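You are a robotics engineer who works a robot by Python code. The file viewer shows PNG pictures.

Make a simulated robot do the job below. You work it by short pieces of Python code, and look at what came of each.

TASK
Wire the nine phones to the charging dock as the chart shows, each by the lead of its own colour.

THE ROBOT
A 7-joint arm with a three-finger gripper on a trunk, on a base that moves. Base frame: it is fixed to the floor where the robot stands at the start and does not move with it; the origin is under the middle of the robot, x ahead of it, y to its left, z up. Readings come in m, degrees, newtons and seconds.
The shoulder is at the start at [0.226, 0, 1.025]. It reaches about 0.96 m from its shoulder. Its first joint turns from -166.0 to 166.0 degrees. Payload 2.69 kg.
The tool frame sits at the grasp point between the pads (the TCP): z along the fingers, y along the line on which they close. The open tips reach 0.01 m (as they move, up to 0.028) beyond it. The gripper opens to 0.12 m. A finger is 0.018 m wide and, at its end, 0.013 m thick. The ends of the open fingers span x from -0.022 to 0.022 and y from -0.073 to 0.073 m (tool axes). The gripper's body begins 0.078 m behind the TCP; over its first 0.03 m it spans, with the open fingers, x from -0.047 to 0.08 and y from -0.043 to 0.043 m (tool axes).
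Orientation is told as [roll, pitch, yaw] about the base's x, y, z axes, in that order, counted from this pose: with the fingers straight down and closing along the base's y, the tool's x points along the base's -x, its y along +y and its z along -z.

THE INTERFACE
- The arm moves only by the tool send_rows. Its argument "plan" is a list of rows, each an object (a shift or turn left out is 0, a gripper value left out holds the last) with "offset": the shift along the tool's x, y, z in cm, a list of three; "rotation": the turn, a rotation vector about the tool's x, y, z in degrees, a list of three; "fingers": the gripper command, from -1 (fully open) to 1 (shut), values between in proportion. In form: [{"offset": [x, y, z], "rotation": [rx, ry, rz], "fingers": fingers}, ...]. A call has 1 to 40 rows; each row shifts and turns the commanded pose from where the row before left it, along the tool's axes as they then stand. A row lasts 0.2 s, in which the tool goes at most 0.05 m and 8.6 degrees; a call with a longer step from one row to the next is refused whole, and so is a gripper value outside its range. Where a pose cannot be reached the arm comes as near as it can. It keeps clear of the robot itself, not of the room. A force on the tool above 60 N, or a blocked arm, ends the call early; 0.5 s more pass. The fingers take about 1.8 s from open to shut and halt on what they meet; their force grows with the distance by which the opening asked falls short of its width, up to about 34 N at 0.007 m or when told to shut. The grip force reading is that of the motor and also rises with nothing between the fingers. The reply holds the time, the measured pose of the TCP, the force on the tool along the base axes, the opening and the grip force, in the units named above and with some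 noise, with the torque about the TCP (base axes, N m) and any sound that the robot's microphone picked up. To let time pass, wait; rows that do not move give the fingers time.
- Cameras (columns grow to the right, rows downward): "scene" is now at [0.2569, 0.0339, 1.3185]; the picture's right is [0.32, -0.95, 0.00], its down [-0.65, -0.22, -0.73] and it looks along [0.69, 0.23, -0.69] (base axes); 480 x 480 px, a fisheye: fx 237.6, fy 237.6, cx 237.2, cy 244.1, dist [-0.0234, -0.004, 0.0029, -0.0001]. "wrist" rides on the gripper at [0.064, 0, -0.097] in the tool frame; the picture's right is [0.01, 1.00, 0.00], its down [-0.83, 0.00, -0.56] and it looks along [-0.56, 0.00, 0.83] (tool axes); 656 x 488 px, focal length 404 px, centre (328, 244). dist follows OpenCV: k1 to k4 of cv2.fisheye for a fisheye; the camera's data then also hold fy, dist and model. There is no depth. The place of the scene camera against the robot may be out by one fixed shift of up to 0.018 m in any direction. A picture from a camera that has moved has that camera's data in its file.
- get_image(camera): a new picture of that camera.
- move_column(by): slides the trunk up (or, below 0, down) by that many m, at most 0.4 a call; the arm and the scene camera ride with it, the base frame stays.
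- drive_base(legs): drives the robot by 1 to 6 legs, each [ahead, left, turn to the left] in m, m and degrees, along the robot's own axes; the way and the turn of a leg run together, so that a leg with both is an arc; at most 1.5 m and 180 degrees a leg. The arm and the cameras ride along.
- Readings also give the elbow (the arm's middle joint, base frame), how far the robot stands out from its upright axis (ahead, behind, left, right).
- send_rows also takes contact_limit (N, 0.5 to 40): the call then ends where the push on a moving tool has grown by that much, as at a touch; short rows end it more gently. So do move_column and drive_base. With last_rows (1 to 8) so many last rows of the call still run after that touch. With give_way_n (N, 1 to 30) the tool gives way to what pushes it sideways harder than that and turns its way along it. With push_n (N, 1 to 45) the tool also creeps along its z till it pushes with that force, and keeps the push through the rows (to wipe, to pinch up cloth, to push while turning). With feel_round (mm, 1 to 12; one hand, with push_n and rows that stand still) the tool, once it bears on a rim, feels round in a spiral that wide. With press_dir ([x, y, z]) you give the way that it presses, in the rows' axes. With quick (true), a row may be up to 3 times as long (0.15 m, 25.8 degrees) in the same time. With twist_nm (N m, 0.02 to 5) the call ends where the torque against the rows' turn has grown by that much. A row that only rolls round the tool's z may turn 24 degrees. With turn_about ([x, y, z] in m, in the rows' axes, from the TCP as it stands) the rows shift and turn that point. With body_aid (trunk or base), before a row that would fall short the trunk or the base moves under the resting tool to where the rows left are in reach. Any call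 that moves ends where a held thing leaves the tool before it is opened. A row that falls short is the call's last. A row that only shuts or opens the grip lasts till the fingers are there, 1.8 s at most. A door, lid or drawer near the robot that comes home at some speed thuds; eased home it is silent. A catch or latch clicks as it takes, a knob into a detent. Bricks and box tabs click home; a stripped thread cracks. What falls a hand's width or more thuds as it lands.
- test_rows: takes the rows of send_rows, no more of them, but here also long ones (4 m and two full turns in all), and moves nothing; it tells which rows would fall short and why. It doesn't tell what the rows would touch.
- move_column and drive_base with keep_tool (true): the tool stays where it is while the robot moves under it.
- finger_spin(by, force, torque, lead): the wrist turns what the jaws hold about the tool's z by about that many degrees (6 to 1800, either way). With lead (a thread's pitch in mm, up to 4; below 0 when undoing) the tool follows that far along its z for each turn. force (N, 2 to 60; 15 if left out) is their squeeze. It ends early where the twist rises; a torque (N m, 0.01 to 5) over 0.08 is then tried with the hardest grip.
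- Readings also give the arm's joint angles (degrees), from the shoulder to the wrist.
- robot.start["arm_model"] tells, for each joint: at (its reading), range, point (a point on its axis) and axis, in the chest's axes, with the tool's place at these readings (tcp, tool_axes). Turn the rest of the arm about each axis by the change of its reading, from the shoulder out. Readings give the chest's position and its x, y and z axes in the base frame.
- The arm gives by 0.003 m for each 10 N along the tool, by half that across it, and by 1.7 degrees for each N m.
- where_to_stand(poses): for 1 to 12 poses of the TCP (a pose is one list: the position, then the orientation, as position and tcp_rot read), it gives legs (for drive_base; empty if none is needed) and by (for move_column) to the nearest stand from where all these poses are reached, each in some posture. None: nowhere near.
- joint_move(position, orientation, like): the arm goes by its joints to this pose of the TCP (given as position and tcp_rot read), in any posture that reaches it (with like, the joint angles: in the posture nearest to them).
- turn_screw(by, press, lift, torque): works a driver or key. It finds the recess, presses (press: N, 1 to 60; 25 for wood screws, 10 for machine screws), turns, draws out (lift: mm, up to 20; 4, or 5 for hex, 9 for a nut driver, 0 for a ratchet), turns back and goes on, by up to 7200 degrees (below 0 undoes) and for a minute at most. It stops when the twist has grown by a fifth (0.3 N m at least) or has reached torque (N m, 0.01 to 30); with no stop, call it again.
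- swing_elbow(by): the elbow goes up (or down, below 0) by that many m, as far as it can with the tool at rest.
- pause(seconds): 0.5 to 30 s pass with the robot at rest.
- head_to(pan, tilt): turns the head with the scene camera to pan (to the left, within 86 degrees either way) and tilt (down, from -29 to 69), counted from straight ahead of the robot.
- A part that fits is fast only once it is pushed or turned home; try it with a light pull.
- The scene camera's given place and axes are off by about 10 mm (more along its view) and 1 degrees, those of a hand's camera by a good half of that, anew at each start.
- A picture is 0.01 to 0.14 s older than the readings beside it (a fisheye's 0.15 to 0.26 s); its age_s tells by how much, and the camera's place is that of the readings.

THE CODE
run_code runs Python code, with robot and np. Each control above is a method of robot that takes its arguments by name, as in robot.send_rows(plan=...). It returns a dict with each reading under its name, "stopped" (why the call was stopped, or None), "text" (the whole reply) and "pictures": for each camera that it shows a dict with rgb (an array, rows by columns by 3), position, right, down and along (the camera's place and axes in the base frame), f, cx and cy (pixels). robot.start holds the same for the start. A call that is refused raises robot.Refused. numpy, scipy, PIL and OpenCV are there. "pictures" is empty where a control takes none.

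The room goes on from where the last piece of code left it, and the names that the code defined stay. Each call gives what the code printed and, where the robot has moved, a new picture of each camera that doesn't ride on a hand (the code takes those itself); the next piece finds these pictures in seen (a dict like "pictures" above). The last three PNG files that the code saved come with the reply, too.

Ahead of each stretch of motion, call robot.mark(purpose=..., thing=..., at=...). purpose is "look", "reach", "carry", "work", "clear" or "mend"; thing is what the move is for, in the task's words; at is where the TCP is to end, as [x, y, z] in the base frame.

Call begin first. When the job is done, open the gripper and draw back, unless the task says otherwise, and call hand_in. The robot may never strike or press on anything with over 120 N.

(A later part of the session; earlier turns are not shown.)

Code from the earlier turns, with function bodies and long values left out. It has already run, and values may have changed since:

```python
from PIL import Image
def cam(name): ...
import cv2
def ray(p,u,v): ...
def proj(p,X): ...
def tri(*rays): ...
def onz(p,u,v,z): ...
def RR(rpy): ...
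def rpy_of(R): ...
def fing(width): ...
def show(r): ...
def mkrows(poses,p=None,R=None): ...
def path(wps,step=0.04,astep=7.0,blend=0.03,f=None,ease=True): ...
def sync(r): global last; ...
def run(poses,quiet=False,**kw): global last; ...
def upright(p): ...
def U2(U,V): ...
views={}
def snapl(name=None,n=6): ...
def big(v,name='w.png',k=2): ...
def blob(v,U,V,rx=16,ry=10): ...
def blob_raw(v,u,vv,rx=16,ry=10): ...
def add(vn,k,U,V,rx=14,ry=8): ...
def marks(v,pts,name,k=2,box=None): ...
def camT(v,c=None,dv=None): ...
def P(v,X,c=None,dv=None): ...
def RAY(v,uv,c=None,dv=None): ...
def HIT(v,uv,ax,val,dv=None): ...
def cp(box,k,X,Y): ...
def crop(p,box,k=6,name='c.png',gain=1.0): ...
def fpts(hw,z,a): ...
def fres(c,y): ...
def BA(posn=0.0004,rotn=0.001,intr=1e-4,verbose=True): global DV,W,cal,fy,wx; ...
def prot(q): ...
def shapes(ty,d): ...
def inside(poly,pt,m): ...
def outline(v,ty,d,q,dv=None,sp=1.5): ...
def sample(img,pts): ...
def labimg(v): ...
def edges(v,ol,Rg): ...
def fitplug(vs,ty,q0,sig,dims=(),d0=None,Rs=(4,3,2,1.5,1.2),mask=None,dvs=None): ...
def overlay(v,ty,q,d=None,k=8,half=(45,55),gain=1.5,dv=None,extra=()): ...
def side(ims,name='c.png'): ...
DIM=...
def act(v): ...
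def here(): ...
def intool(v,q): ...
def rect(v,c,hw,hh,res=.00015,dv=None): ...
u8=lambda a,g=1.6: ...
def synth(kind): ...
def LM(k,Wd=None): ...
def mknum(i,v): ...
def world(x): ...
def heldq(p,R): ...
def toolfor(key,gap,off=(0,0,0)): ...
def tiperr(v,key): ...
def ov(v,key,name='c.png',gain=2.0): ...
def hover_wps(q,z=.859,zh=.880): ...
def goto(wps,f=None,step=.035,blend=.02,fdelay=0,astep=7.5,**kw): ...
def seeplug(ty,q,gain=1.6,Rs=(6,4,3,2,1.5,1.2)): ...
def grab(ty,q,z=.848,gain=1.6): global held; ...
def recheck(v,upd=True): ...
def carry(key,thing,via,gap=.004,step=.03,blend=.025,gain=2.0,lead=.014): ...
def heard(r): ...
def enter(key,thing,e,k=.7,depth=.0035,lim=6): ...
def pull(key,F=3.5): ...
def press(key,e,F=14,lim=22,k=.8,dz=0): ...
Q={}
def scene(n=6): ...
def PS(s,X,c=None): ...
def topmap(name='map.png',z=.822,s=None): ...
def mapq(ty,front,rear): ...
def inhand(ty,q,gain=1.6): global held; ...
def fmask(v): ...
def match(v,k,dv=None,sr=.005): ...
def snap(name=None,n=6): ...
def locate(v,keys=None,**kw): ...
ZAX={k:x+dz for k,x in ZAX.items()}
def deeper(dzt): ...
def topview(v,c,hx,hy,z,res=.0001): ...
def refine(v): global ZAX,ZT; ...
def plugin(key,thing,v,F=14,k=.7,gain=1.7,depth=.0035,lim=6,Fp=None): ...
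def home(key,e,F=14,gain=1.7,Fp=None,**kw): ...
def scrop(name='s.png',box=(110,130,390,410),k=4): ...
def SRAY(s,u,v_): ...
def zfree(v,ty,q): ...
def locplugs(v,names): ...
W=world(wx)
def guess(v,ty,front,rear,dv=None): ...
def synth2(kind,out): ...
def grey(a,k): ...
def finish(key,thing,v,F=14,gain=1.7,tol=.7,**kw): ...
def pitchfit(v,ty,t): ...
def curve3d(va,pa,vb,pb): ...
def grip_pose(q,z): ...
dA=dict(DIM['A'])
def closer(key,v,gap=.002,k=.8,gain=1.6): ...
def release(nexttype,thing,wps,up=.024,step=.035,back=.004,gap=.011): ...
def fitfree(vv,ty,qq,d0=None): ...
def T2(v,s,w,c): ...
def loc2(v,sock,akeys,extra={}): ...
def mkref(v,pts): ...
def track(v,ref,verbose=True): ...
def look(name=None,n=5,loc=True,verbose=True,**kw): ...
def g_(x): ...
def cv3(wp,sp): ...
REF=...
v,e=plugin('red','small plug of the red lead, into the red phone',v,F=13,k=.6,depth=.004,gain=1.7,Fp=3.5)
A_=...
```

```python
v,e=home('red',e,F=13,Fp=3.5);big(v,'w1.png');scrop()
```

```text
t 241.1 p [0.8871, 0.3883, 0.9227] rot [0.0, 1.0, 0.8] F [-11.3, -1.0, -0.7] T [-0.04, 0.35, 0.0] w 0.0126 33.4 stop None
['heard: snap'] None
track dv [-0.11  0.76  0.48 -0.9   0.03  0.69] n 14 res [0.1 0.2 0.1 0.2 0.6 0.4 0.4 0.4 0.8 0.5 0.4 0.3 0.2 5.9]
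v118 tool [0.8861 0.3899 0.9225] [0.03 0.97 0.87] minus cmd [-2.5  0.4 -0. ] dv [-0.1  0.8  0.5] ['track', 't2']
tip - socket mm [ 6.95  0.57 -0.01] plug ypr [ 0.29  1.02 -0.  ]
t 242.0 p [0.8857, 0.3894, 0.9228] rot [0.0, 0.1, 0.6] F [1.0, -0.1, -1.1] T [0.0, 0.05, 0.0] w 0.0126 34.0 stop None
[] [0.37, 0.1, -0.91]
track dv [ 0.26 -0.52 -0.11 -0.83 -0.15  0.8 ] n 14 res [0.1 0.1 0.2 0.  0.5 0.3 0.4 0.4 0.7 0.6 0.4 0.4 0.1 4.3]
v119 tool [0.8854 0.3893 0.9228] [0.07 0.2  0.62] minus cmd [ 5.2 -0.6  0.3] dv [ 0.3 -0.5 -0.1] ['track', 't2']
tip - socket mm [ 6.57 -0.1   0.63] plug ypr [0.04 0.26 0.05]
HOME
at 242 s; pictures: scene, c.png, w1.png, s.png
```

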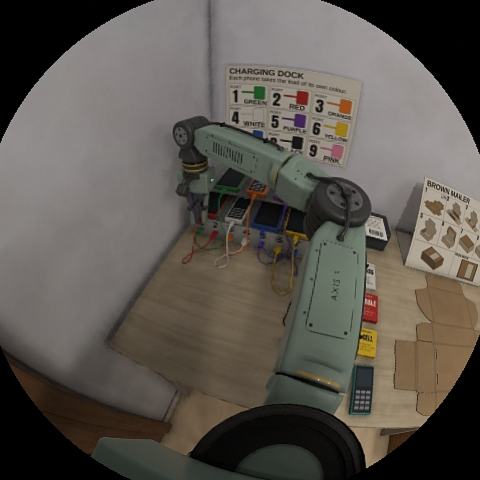

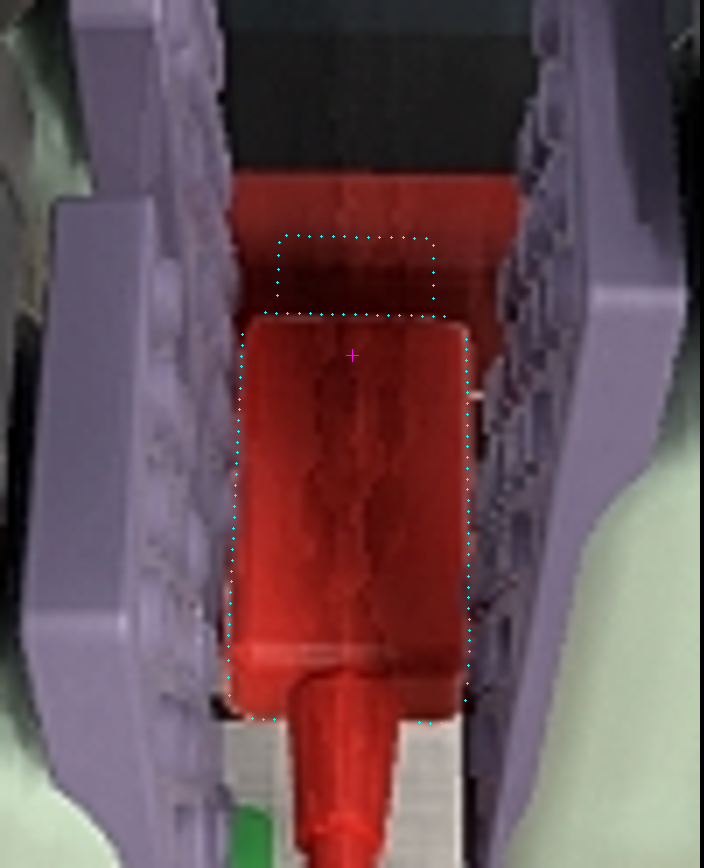

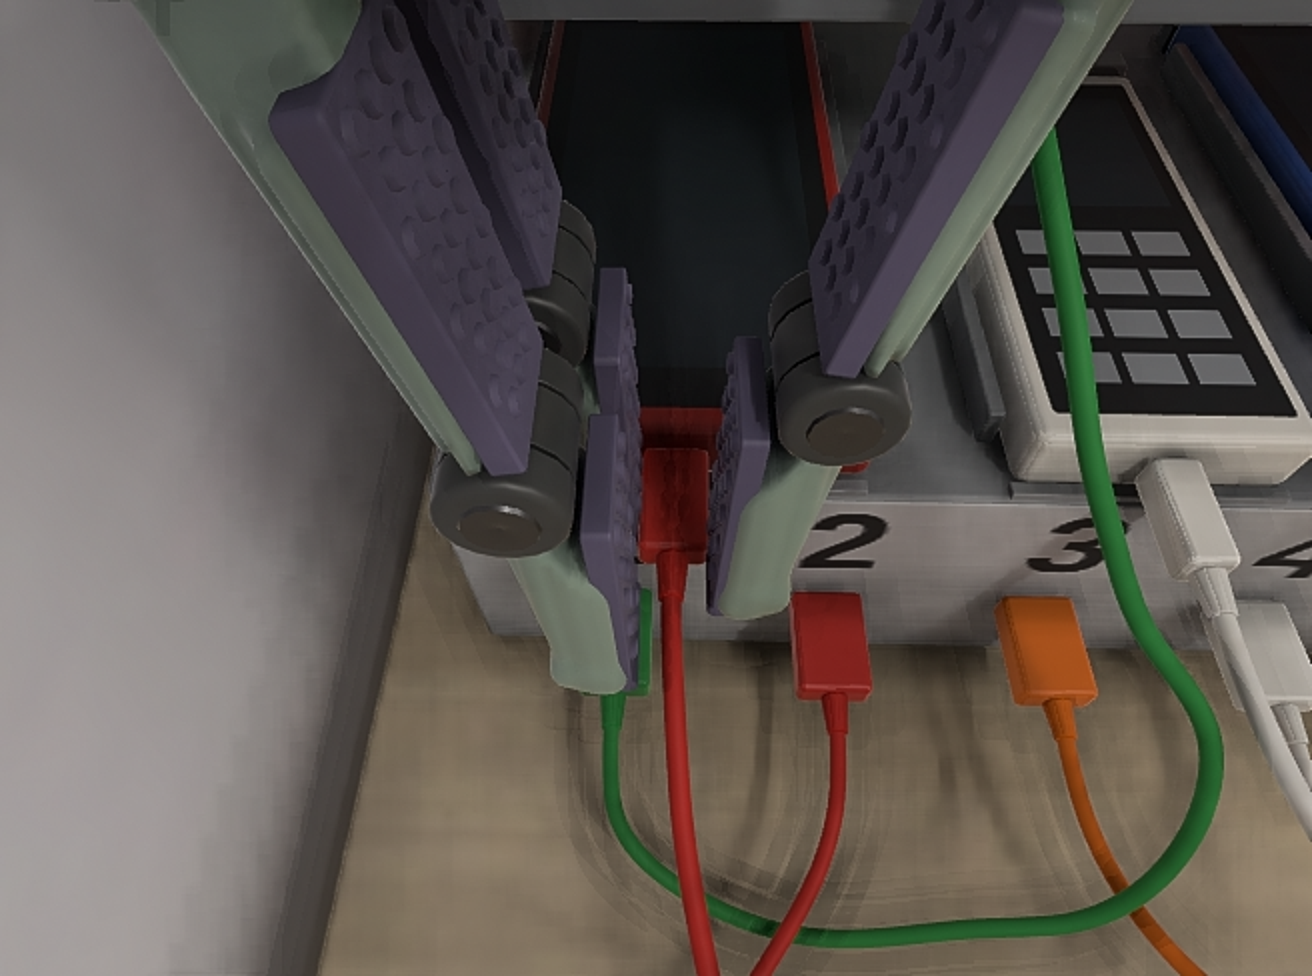

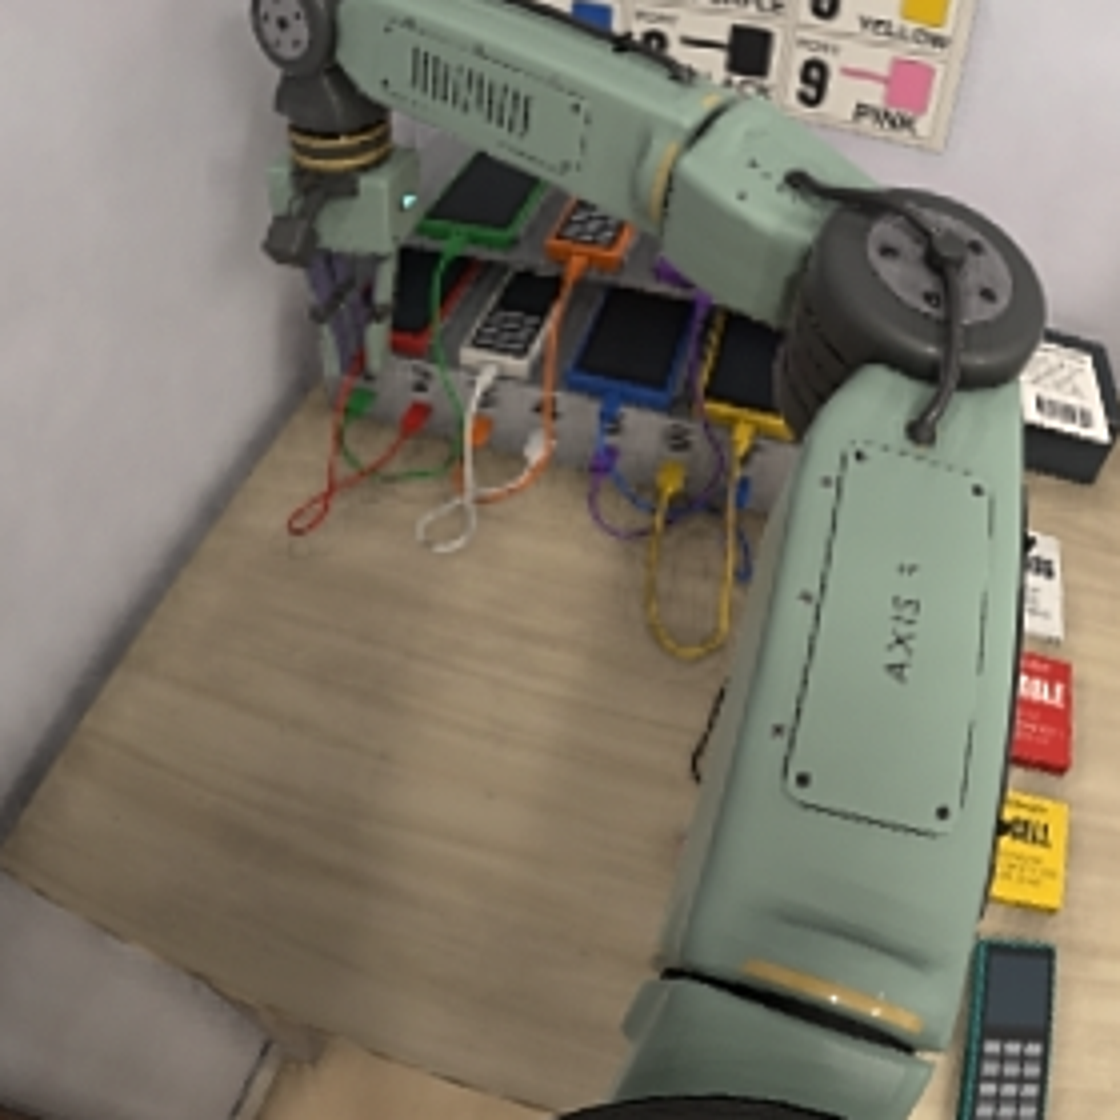

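```python
REF=None
q=Q['bkA'].copy();q[2]=ZAX['A'];q[4:]=0
g,R=grip_pose(q,.8484);print(g,np.degrees(q[3]))
wps=release('A','red lead',[((.845,.375,.968),[0,0,0]),((.775,.16,.965),[0,0,-4]),((.792,.064,.945),R),((.798,.066,.885),R)])
robot.mark(purpose='reach',thing='dock plug of the black lead',at=[float(x) for x in g])
r=goto(wps,f=fing(.025),fdelay=3,blend=.04,step=.045)
v,q=seeplug('A',q);s=scrop()
```

```text
[0.8148 0.0821 0.8484] -7.822821163841396
t 245.5 p [0.8002, 0.0641, 0.8863] rot [0.2, -0.2, -7.5] F [0.3, 0.4, -0.4] T [-0.02, 0.01, 0.05] w 0.0251 0.1 stop None
v120 tool [0.7999 0.0649 0.8851] [ 0.23 -0.26 -7.65] minus cmd [ 1.9 -1.1  0.1] dv [ 0.3  0.2 -1. ] ['8', '9', 'black', 'n6', 'n8', 'n9']
plug [ 0.8395  0.078   0.822  -0.0827  0.0003  0.0002] yaw -4.7 res 0.12 moved [ 1.2 -0.9 -0.1]
at 245 s; pictures: scene, w1.png, c.png, s.png
```

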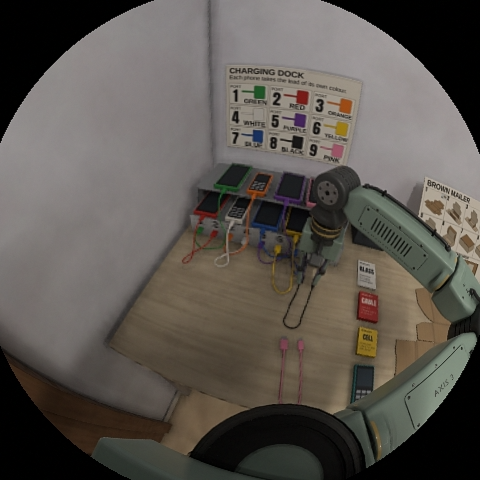

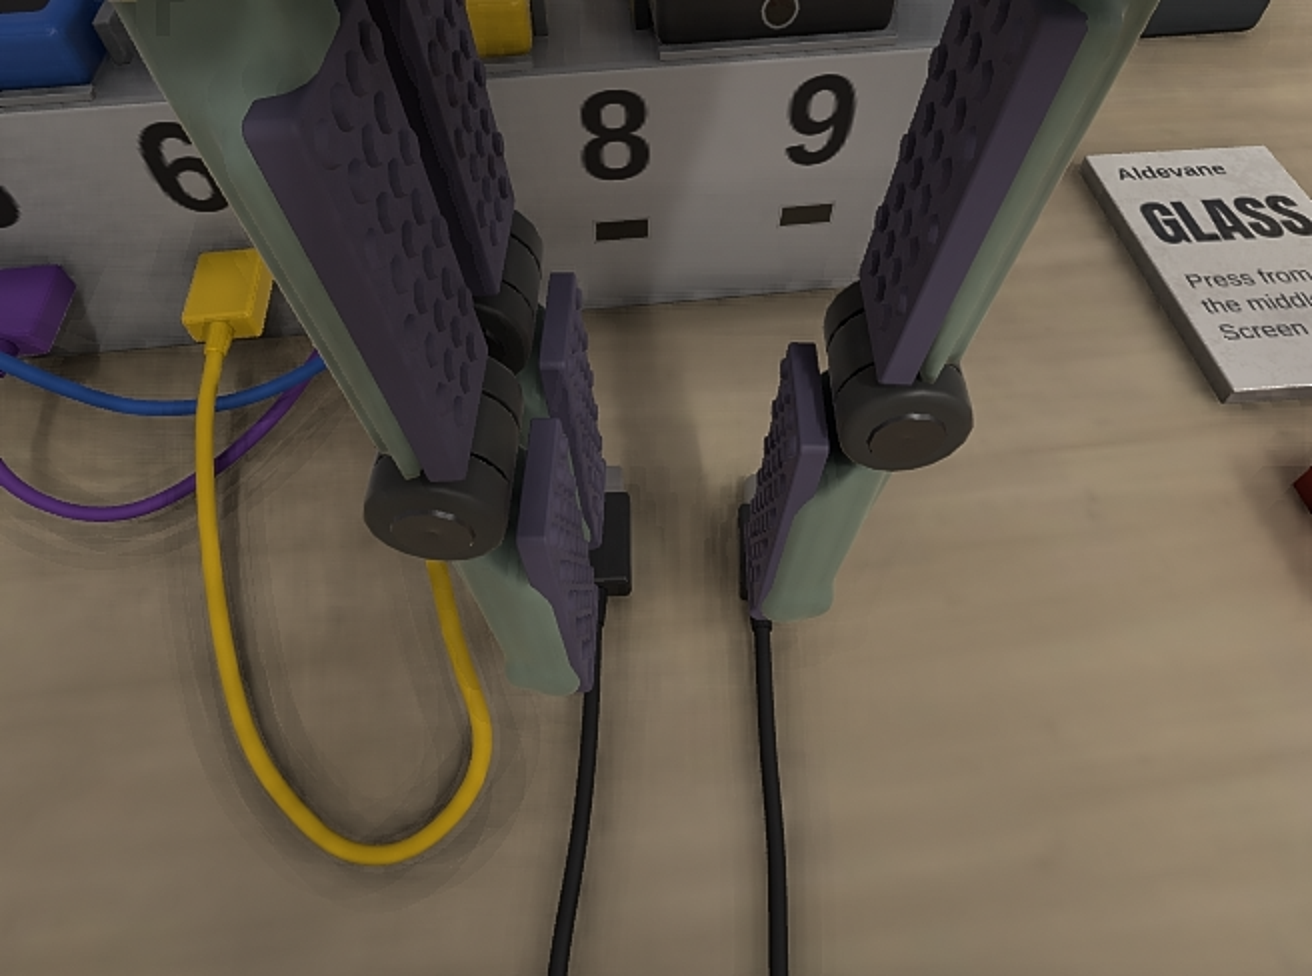

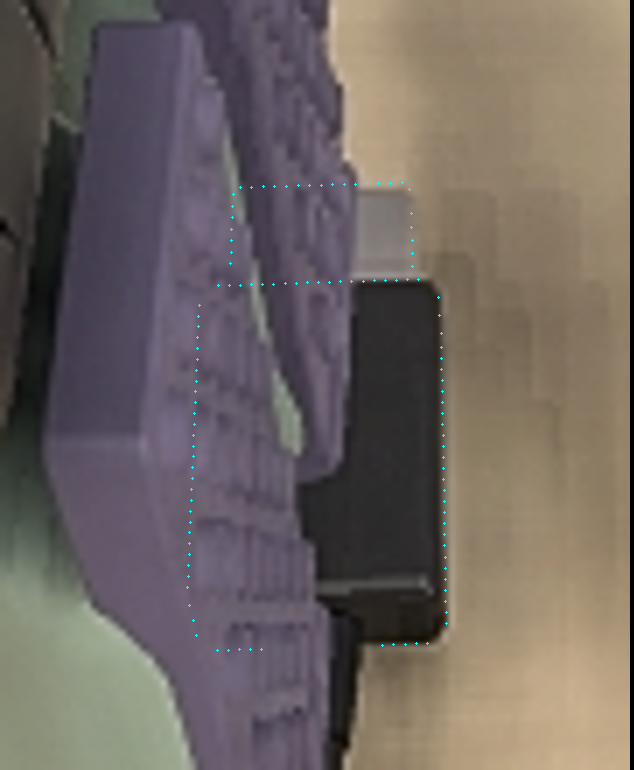

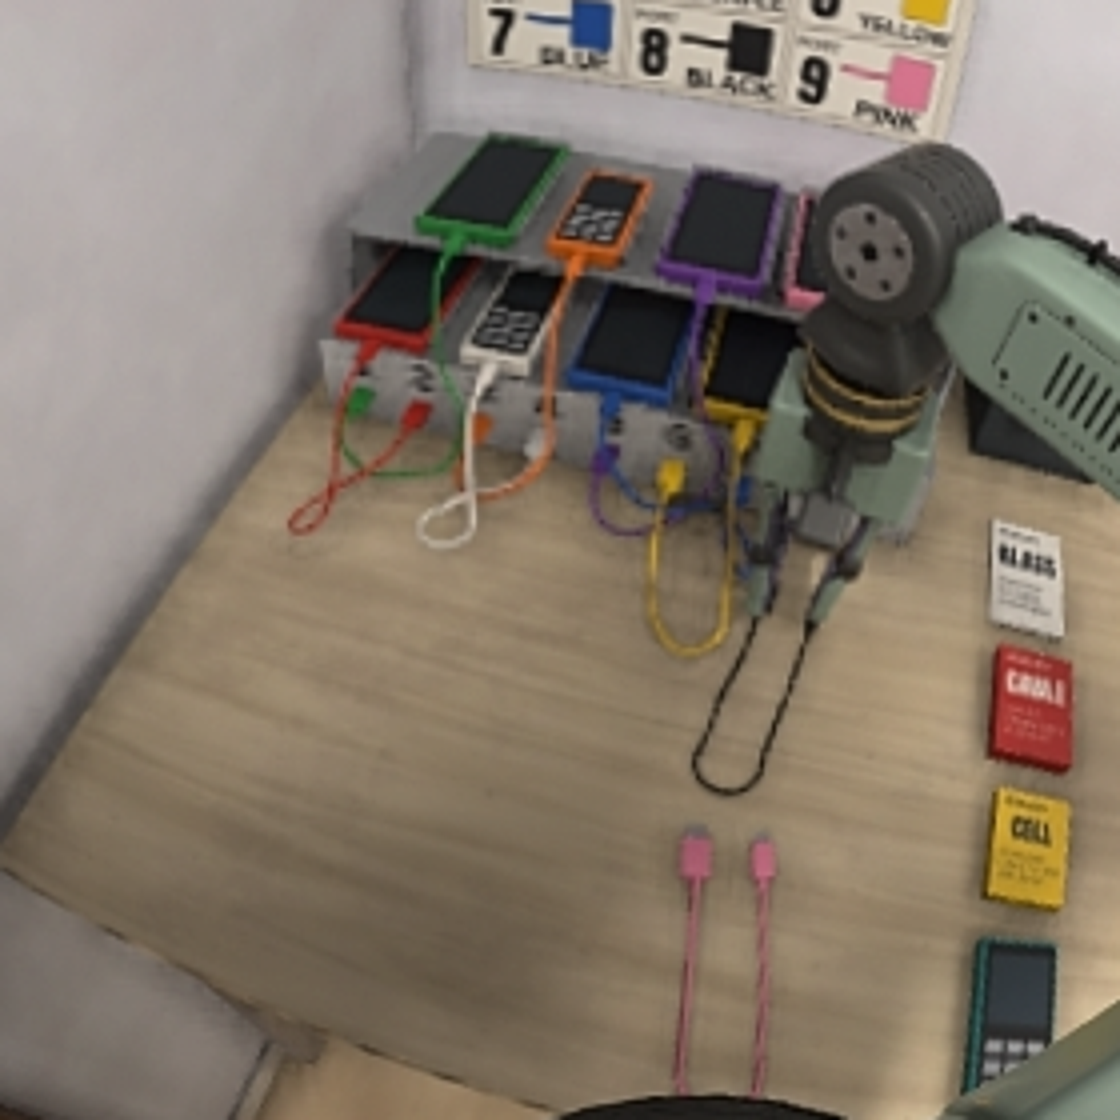

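```python
def T3(*a): return tri(*[RAY(views[k],U2(*u),dv=views[k]['dv']) for k,u in a])
print(T3(('v85',(1118,936)),('v107',(920,810))),T3(('v81',(1100,858)),('v80',(970,820))),T3(('v85',(1118,936)),('v88',(1116,788))))
vv=views['v107'];print([HIT(vv,U2(*u),2,.822,vv['dv']).round(4) for u in[(952,793),(956,850),(920,810),(1032,812),(1036,862)]])
Image.fromarray(cv2.resize(u8(upright(vv)[320:470,410:540].astype(float),1.6),None,fx=7,fy=7,interpolation=cv2.INTER_CUBIC)).save('cmp.png')
print(T2(v,s,(438,570),(727,570)),T2(v,s,(482,730),(724,630)),T2(v,s,(375,855),(688,655)))
```

```text
(array([0.8281, 0.0966, 0.8321]), [2.0, 2.0]) (array([0.8276, 0.0952, 0.8302]), [0.7, 0.7]) (array([0.8103, 0.1349, 0.9063]), [0.4, 0.4])
[array([0.8413, 0.0763, 0.822 ]), array([0.8156, 0.0791, 0.822 ]), array([0.8329, 0.0929, 0.822 ]), array([0.8337, 0.04  , 0.822 ]), array([0.8116, 0.0436, 0.822 ])]
(array([0.8063, 0.1072, 0.8583]), [2.6, 2.6]) (array([0.7843, 0.1018, 0.8308]), [0.9, 0.9]) (array([0.7656, 0.121 , 0.8227]), [2.4, 2.4])
at 245 s; pictures: cmp.png
```

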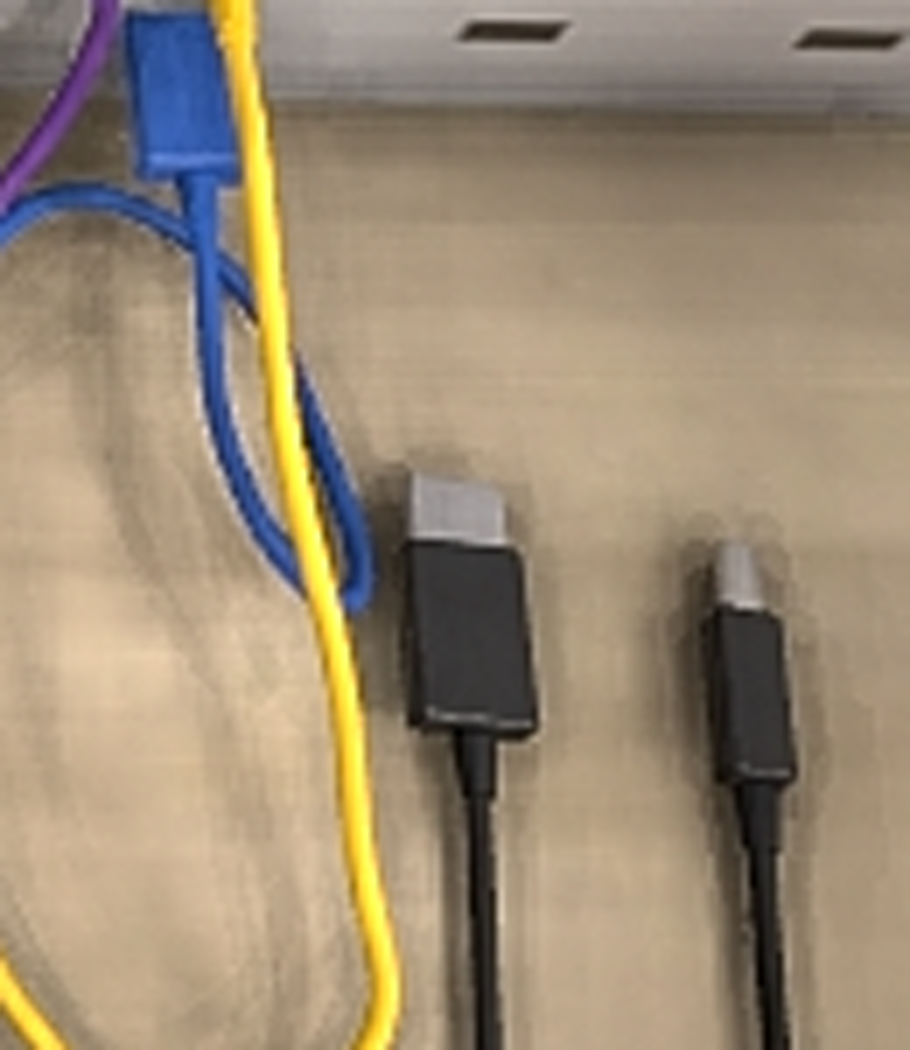

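```python
q[3]=np.radians(-6);g,R=grip_pose(q,.8484);ax=np.array([np.cos(q[3]),np.sin(q[3]),0]);print(g)
r=goto([((.801,.070,.860),R),(g-.014*ax+[0,0,.008],R)],f=fing(.023),blend=.008,step=.012)
v,q=seeplug('A',q,gain=2.0);fitfree(v,'A',q,dA)
```

```text
[0.8159 0.0805 0.8484]
t 246.8 p [0.8019, 0.083, 0.8574] rot [0.0, 0.3, -6.0] F [0.0, 0.5, 0.7] T [-0.01, 0.01, 0.02] w 0.0233 0.0 stop None
v121 tool [0.802  0.0815 0.8562] [ 0.    0.35 -6.19] minus cmd [ 0.1 -0.5 -0.2] dv [ 0.8 -1.2  0.4] ['8', '9', 'n8']
plug [ 0.8399  0.0777  0.8216 -0.0918  0.0004 -0.0001] yaw -5.3 res 0.3 moved [ 0.4 -0.3 -0.5]
free: dz -3.34 pitch -2.1 0.17
at 247 s; pictures: scene, w1.png, c.png
```

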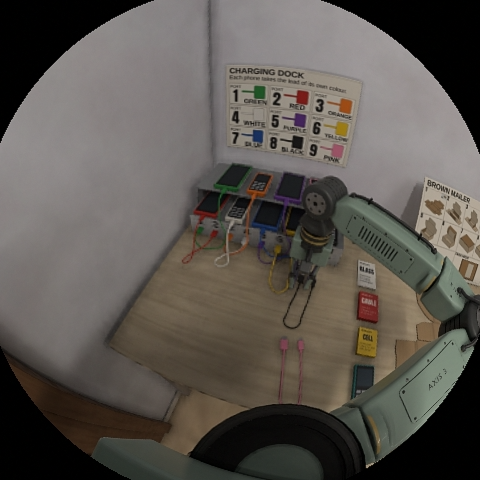

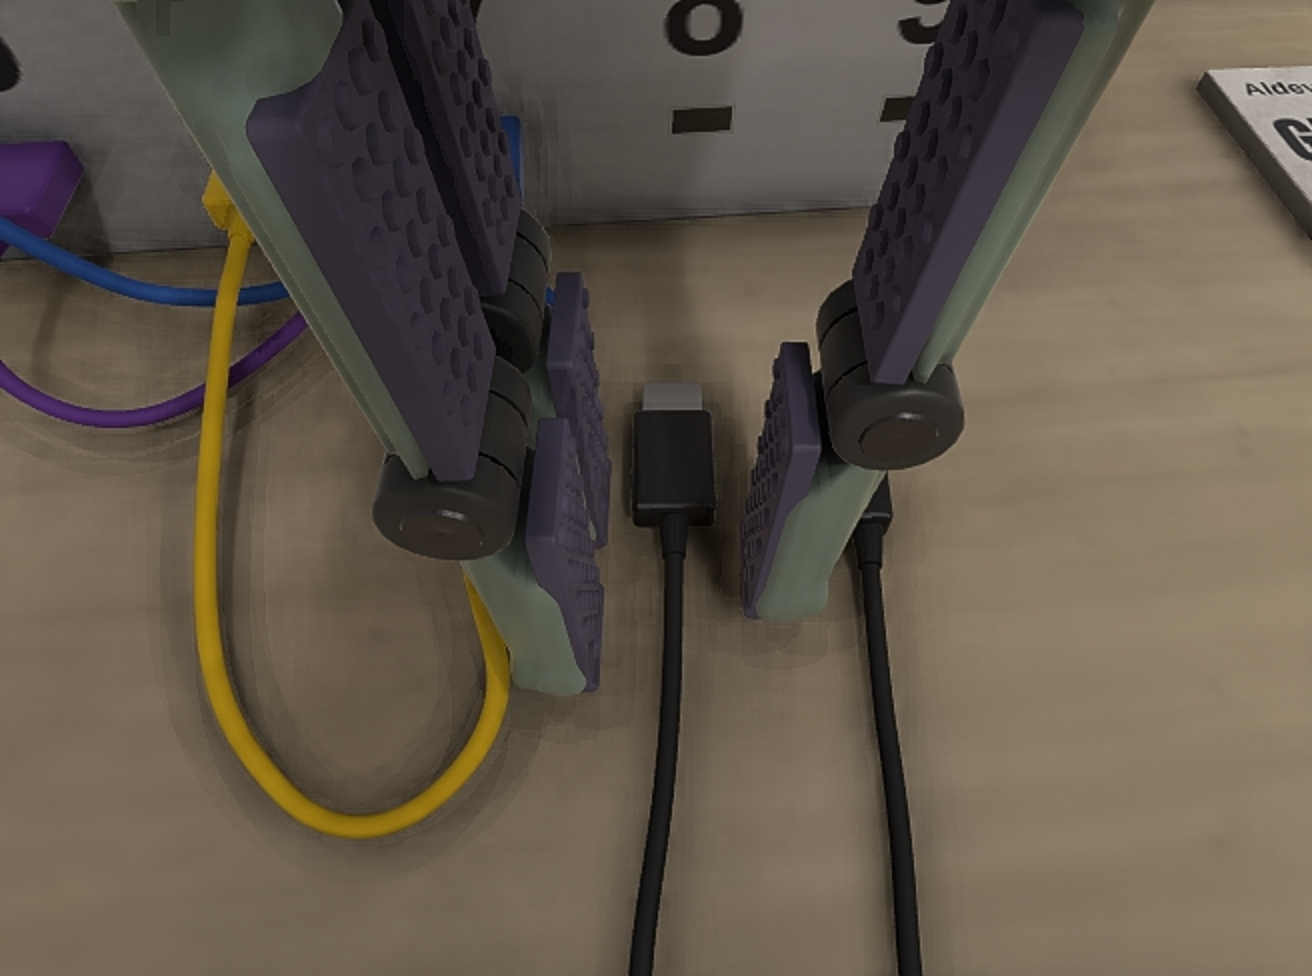

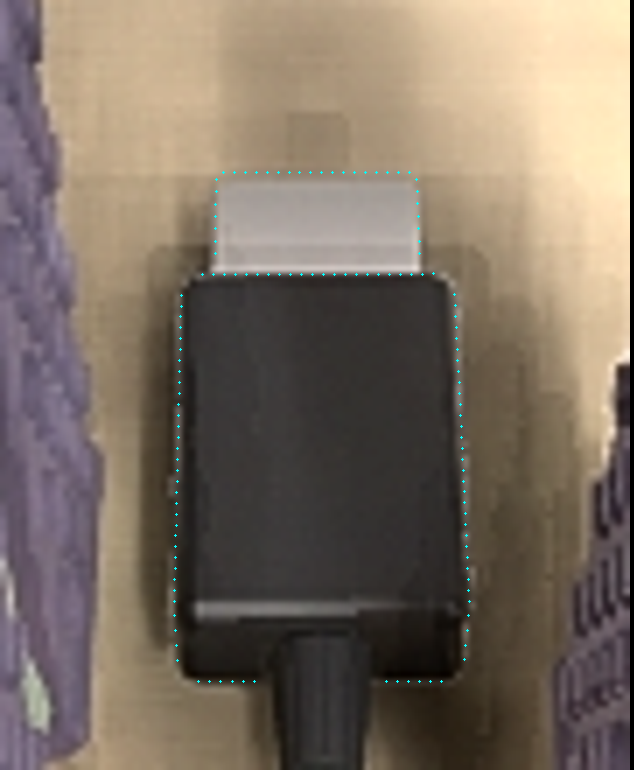

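```python
q[2]=ZAX['A'];g,R=grip_pose(q,.8484);ax=np.array([np.cos(q[3]),np.sin(q[3]),0])
r=run(path([(g-.012*ax+[0,0,.0022],R),(g+[0,0,.0015],R),(g,R)],step=.005,blend=.003),contact_limit=3.5)
if r['stopped']: big(look(),'w1.png')
else:
    run([(g,R,1.0)]);v=inhand('A',q,2.0);fitfree(v,'A',heldq(v['P'],v['RR']),dA)
```

```text
t 248.4 p [0.8148, 0.0814, 0.8482] rot [-0.2, -0.3, -5.2] F [0.2, -0.6, 0.3] T [-0.02, 0.02, 0.04] w 0.0233 0.1 stop None
t 249.4 p [0.8147, 0.0814, 0.8481] rot [-0.2, -0.3, -5.2] F [-0.9, -0.8, 0.0] T [-0.02, 0.0, -0.02] w 0.0161 33.8 stop None
v122 tool [0.8136 0.0807 0.8483] [-0.35 -0.3  -5.21] minus cmd [-2.6  0.9 -0.1] dv [0.  0.  0.2] ['8']
gripped [ 0.8388  0.0779  0.8219 -0.1109  0.0007 -0.0002] shift mm [-1.18  0.25 -0.23] in tool [-0.0252 -0.0003  0.0266] yaw -1.15 res 0.34 w 0.0161
free: dz -2.3 pitch -3.7 0.2
at 249 s; pictures: scene, w1.png, c.png
```

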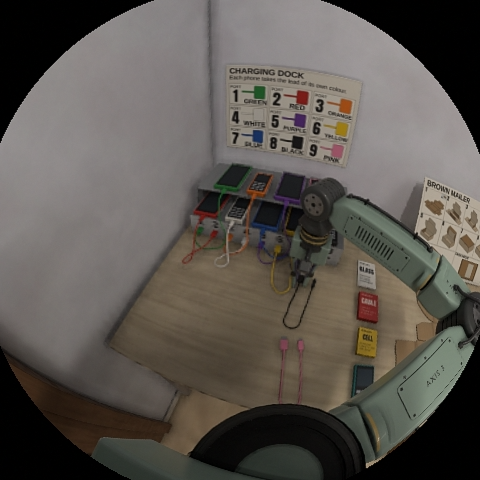

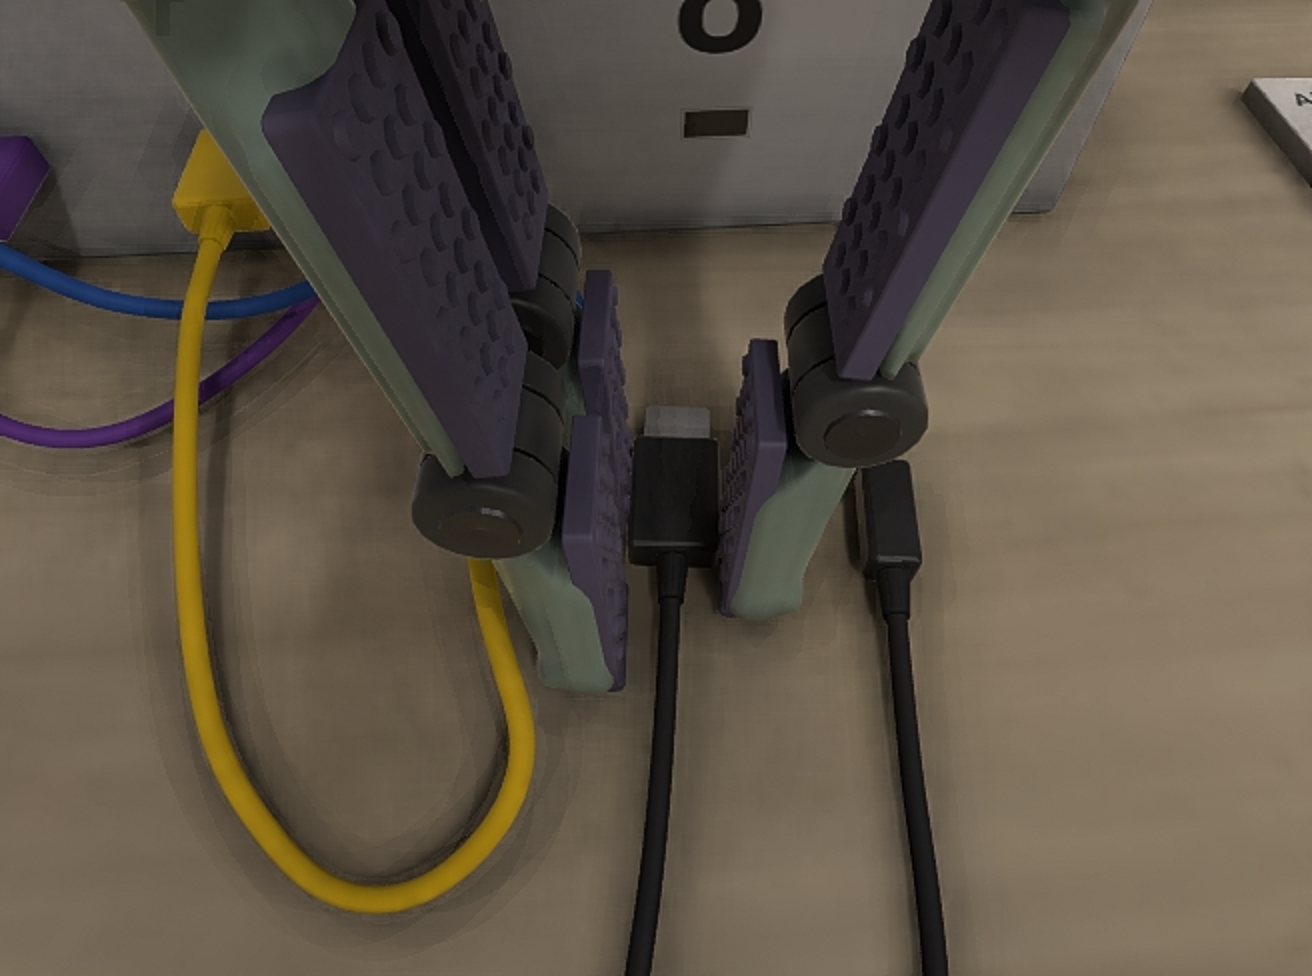

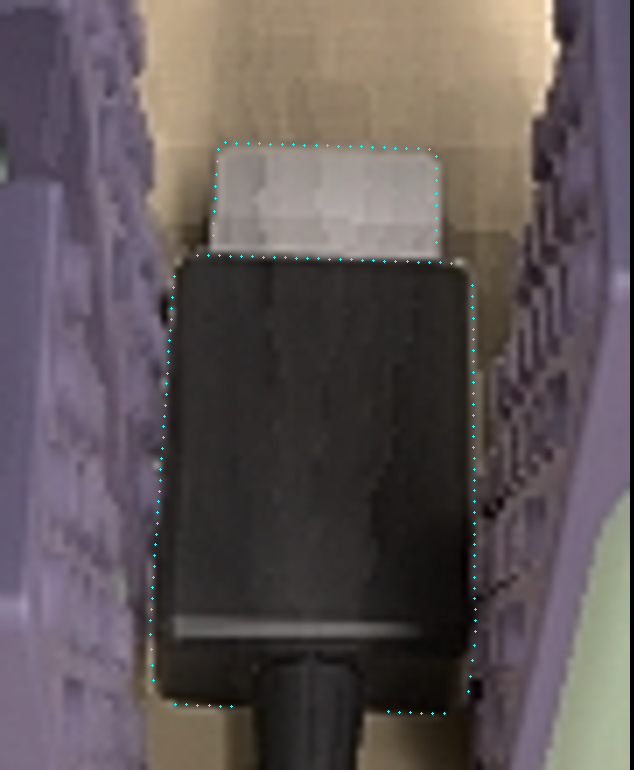

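```python
p8,R8=toolfor('8',.004);print(p8)
v=carry('8','dock plug of the black lead, to port 8',[((.815,.071,.866),[0,0,-3])],gap=.004,step=.016,blend=.012,lead=.022)
topmap()
```

```text
[0.8675 0.0645 0.8731]
t 251.1 p [0.8697, 0.0646, 0.8724] rot [-0.4, -0.4, 1.6] F [-0.3, -0.7, -0.2] T [0.0, 0.05, 0.01] w 0.0161 33.6 stop None
v123 tool [0.8697 0.0642 0.8721] [-0.27 -0.44  1.45] minus cmd [ 2.2 -0.3 -0.9] dv [ 0.6 -0.7 -0.7] ['8', 'n9']
tip - socket mm [-1.69 -0.17 -0.85] plug ypr [ 0.3  -0.14  0.09]
in-hand shift mm [ 0.16  0.06 -0.01] yaw 0.14 res 0.27
at 252 s; pictures: scene, w1.png, c.png, map.png
```

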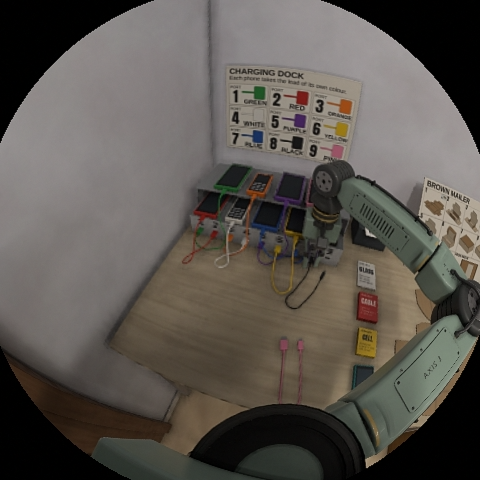

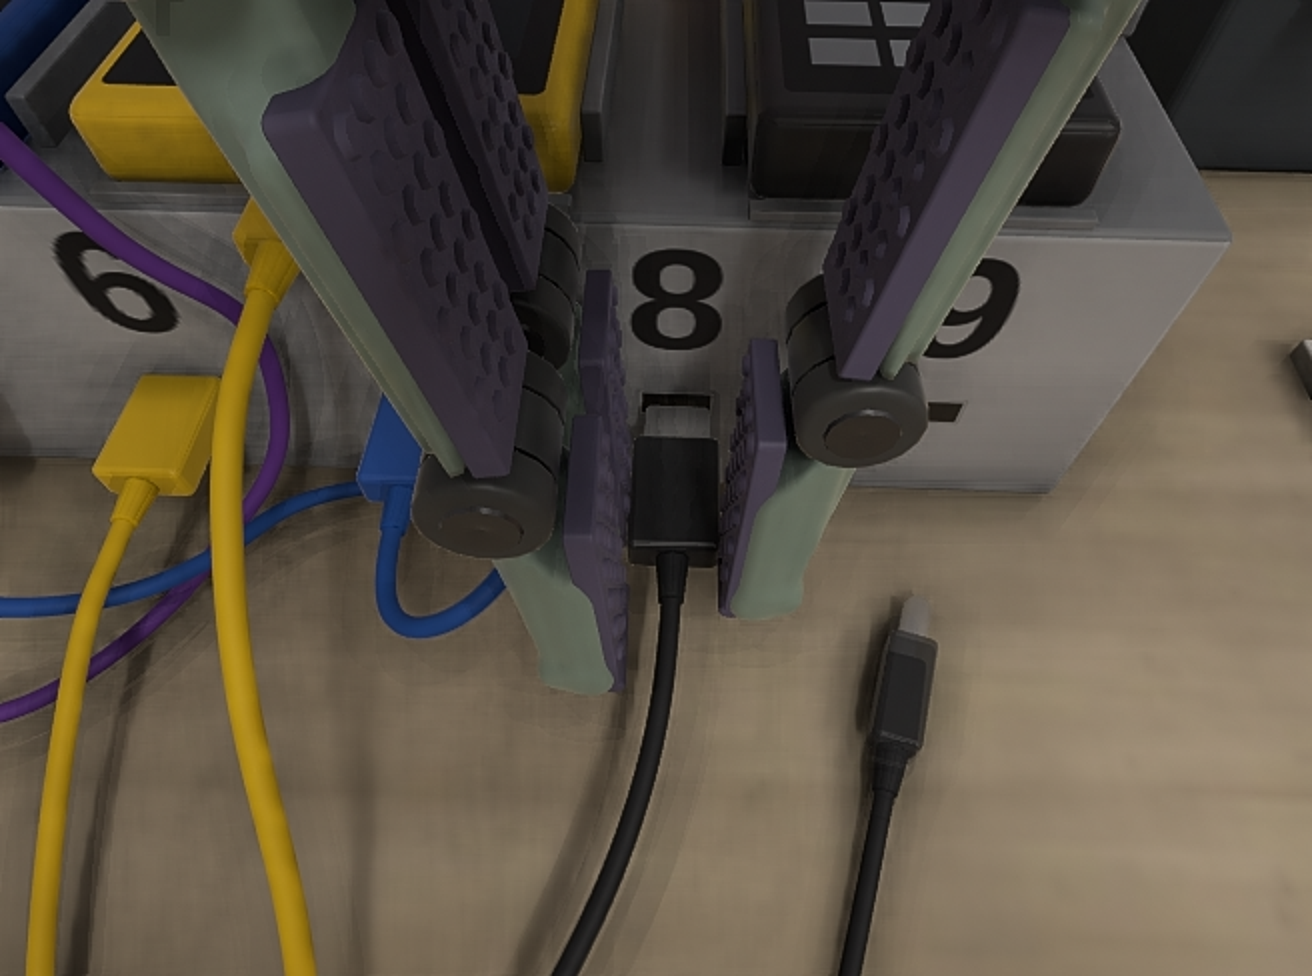

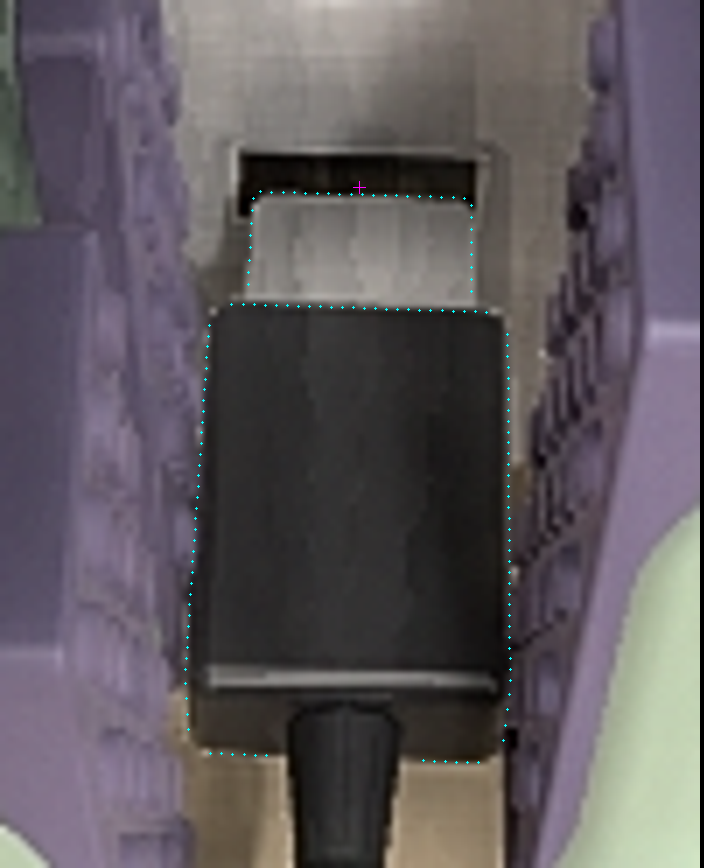

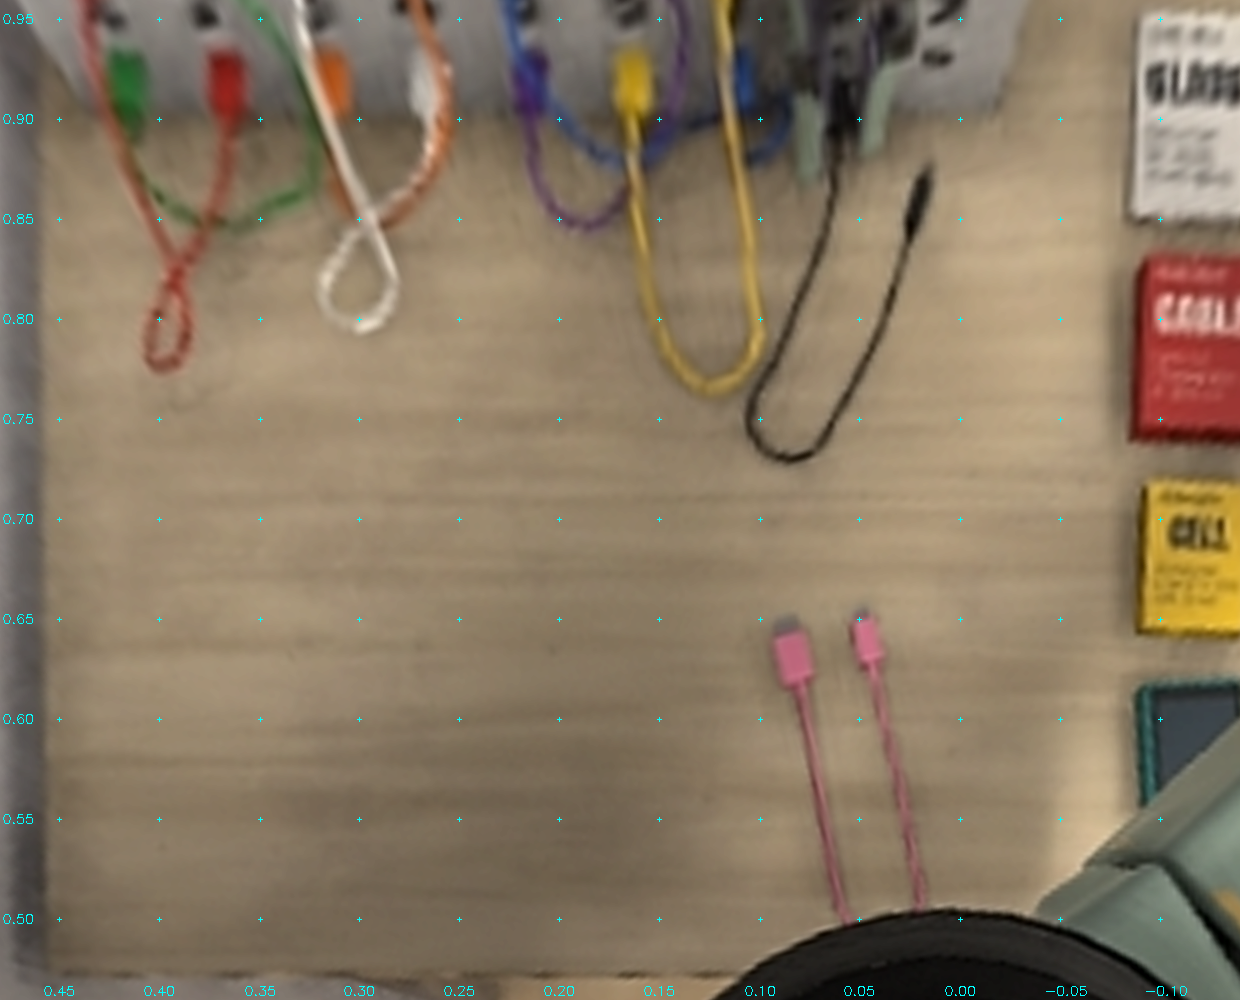

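```python
v,e=plugin('8','dock plug of the black lead, into port 8',v,F=14,k=.85,depth=.004,gain=2.0);big(v,'w1.png');topmap()
```

```text
tip - socket mm [-1.69 -0.17 -0.85] plug ypr [ 0.3  -0.14  0.09]
t 252.8 p [0.8735, 0.0659, 0.8736] rot [-0.2, -0.1, 1.7] F [-4.2, 1.3, -0.3] T [0.02, 0.13, 0.04] w 0.0161 33.7 stop None
[]
v124 tool [0.8741 0.0639 0.8732] [-0.18 -0.09  1.61] minus cmd [-1.4 -0.5  0.4] dv [ 1.3 -0.9 -0.1] ['9', 'n9']
tip - socket mm [ 2.48 -0.38  0.03] plug ypr [0.47 0.21 0.17]
t 254.1 p [0.8798, 0.0652, 0.8751] rot [-0.2, 0.5, 1.7] F [-13.9, -0.9, 3.3] T [-0.02, 0.25, -0.03] w 0.0161 33.7 stop None
['heard: snap'] None
v125 tool [0.8815 0.0643 0.8729] [-0.26  0.49  1.67] minus cmd [-2.7  0.1 -0.3] dv [ 1.   0.9 -0.4] ['9', 'n9']
tip - socket mm [ 9.62 -0.02 -0.63] plug ypr [0.52 0.79 0.08]
t 255.0 p [0.8793, 0.0653, 0.8746] rot [-0.2, -0.5, 1.5] F [4.9, -1.0, -1.1] T [0.02, -0.09, 0.0] w 0.0161 34.1 stop None
[] [5.39, -0.64, -0.92]
v126 tool [0.881  0.0644 0.8726] [-0.19 -0.58  1.46] minus cmd [ 6.4  0.1 -0.3] dv [ 1.1 -1.6 -0.1] ['9', 'n9']
tip - socket mm [ 9.58  0.04 -0.33] plug ypr [ 0.31 -0.28  0.17]
HOME
at 255 s; pictures: scene, c.png, w1.png, map.png
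```

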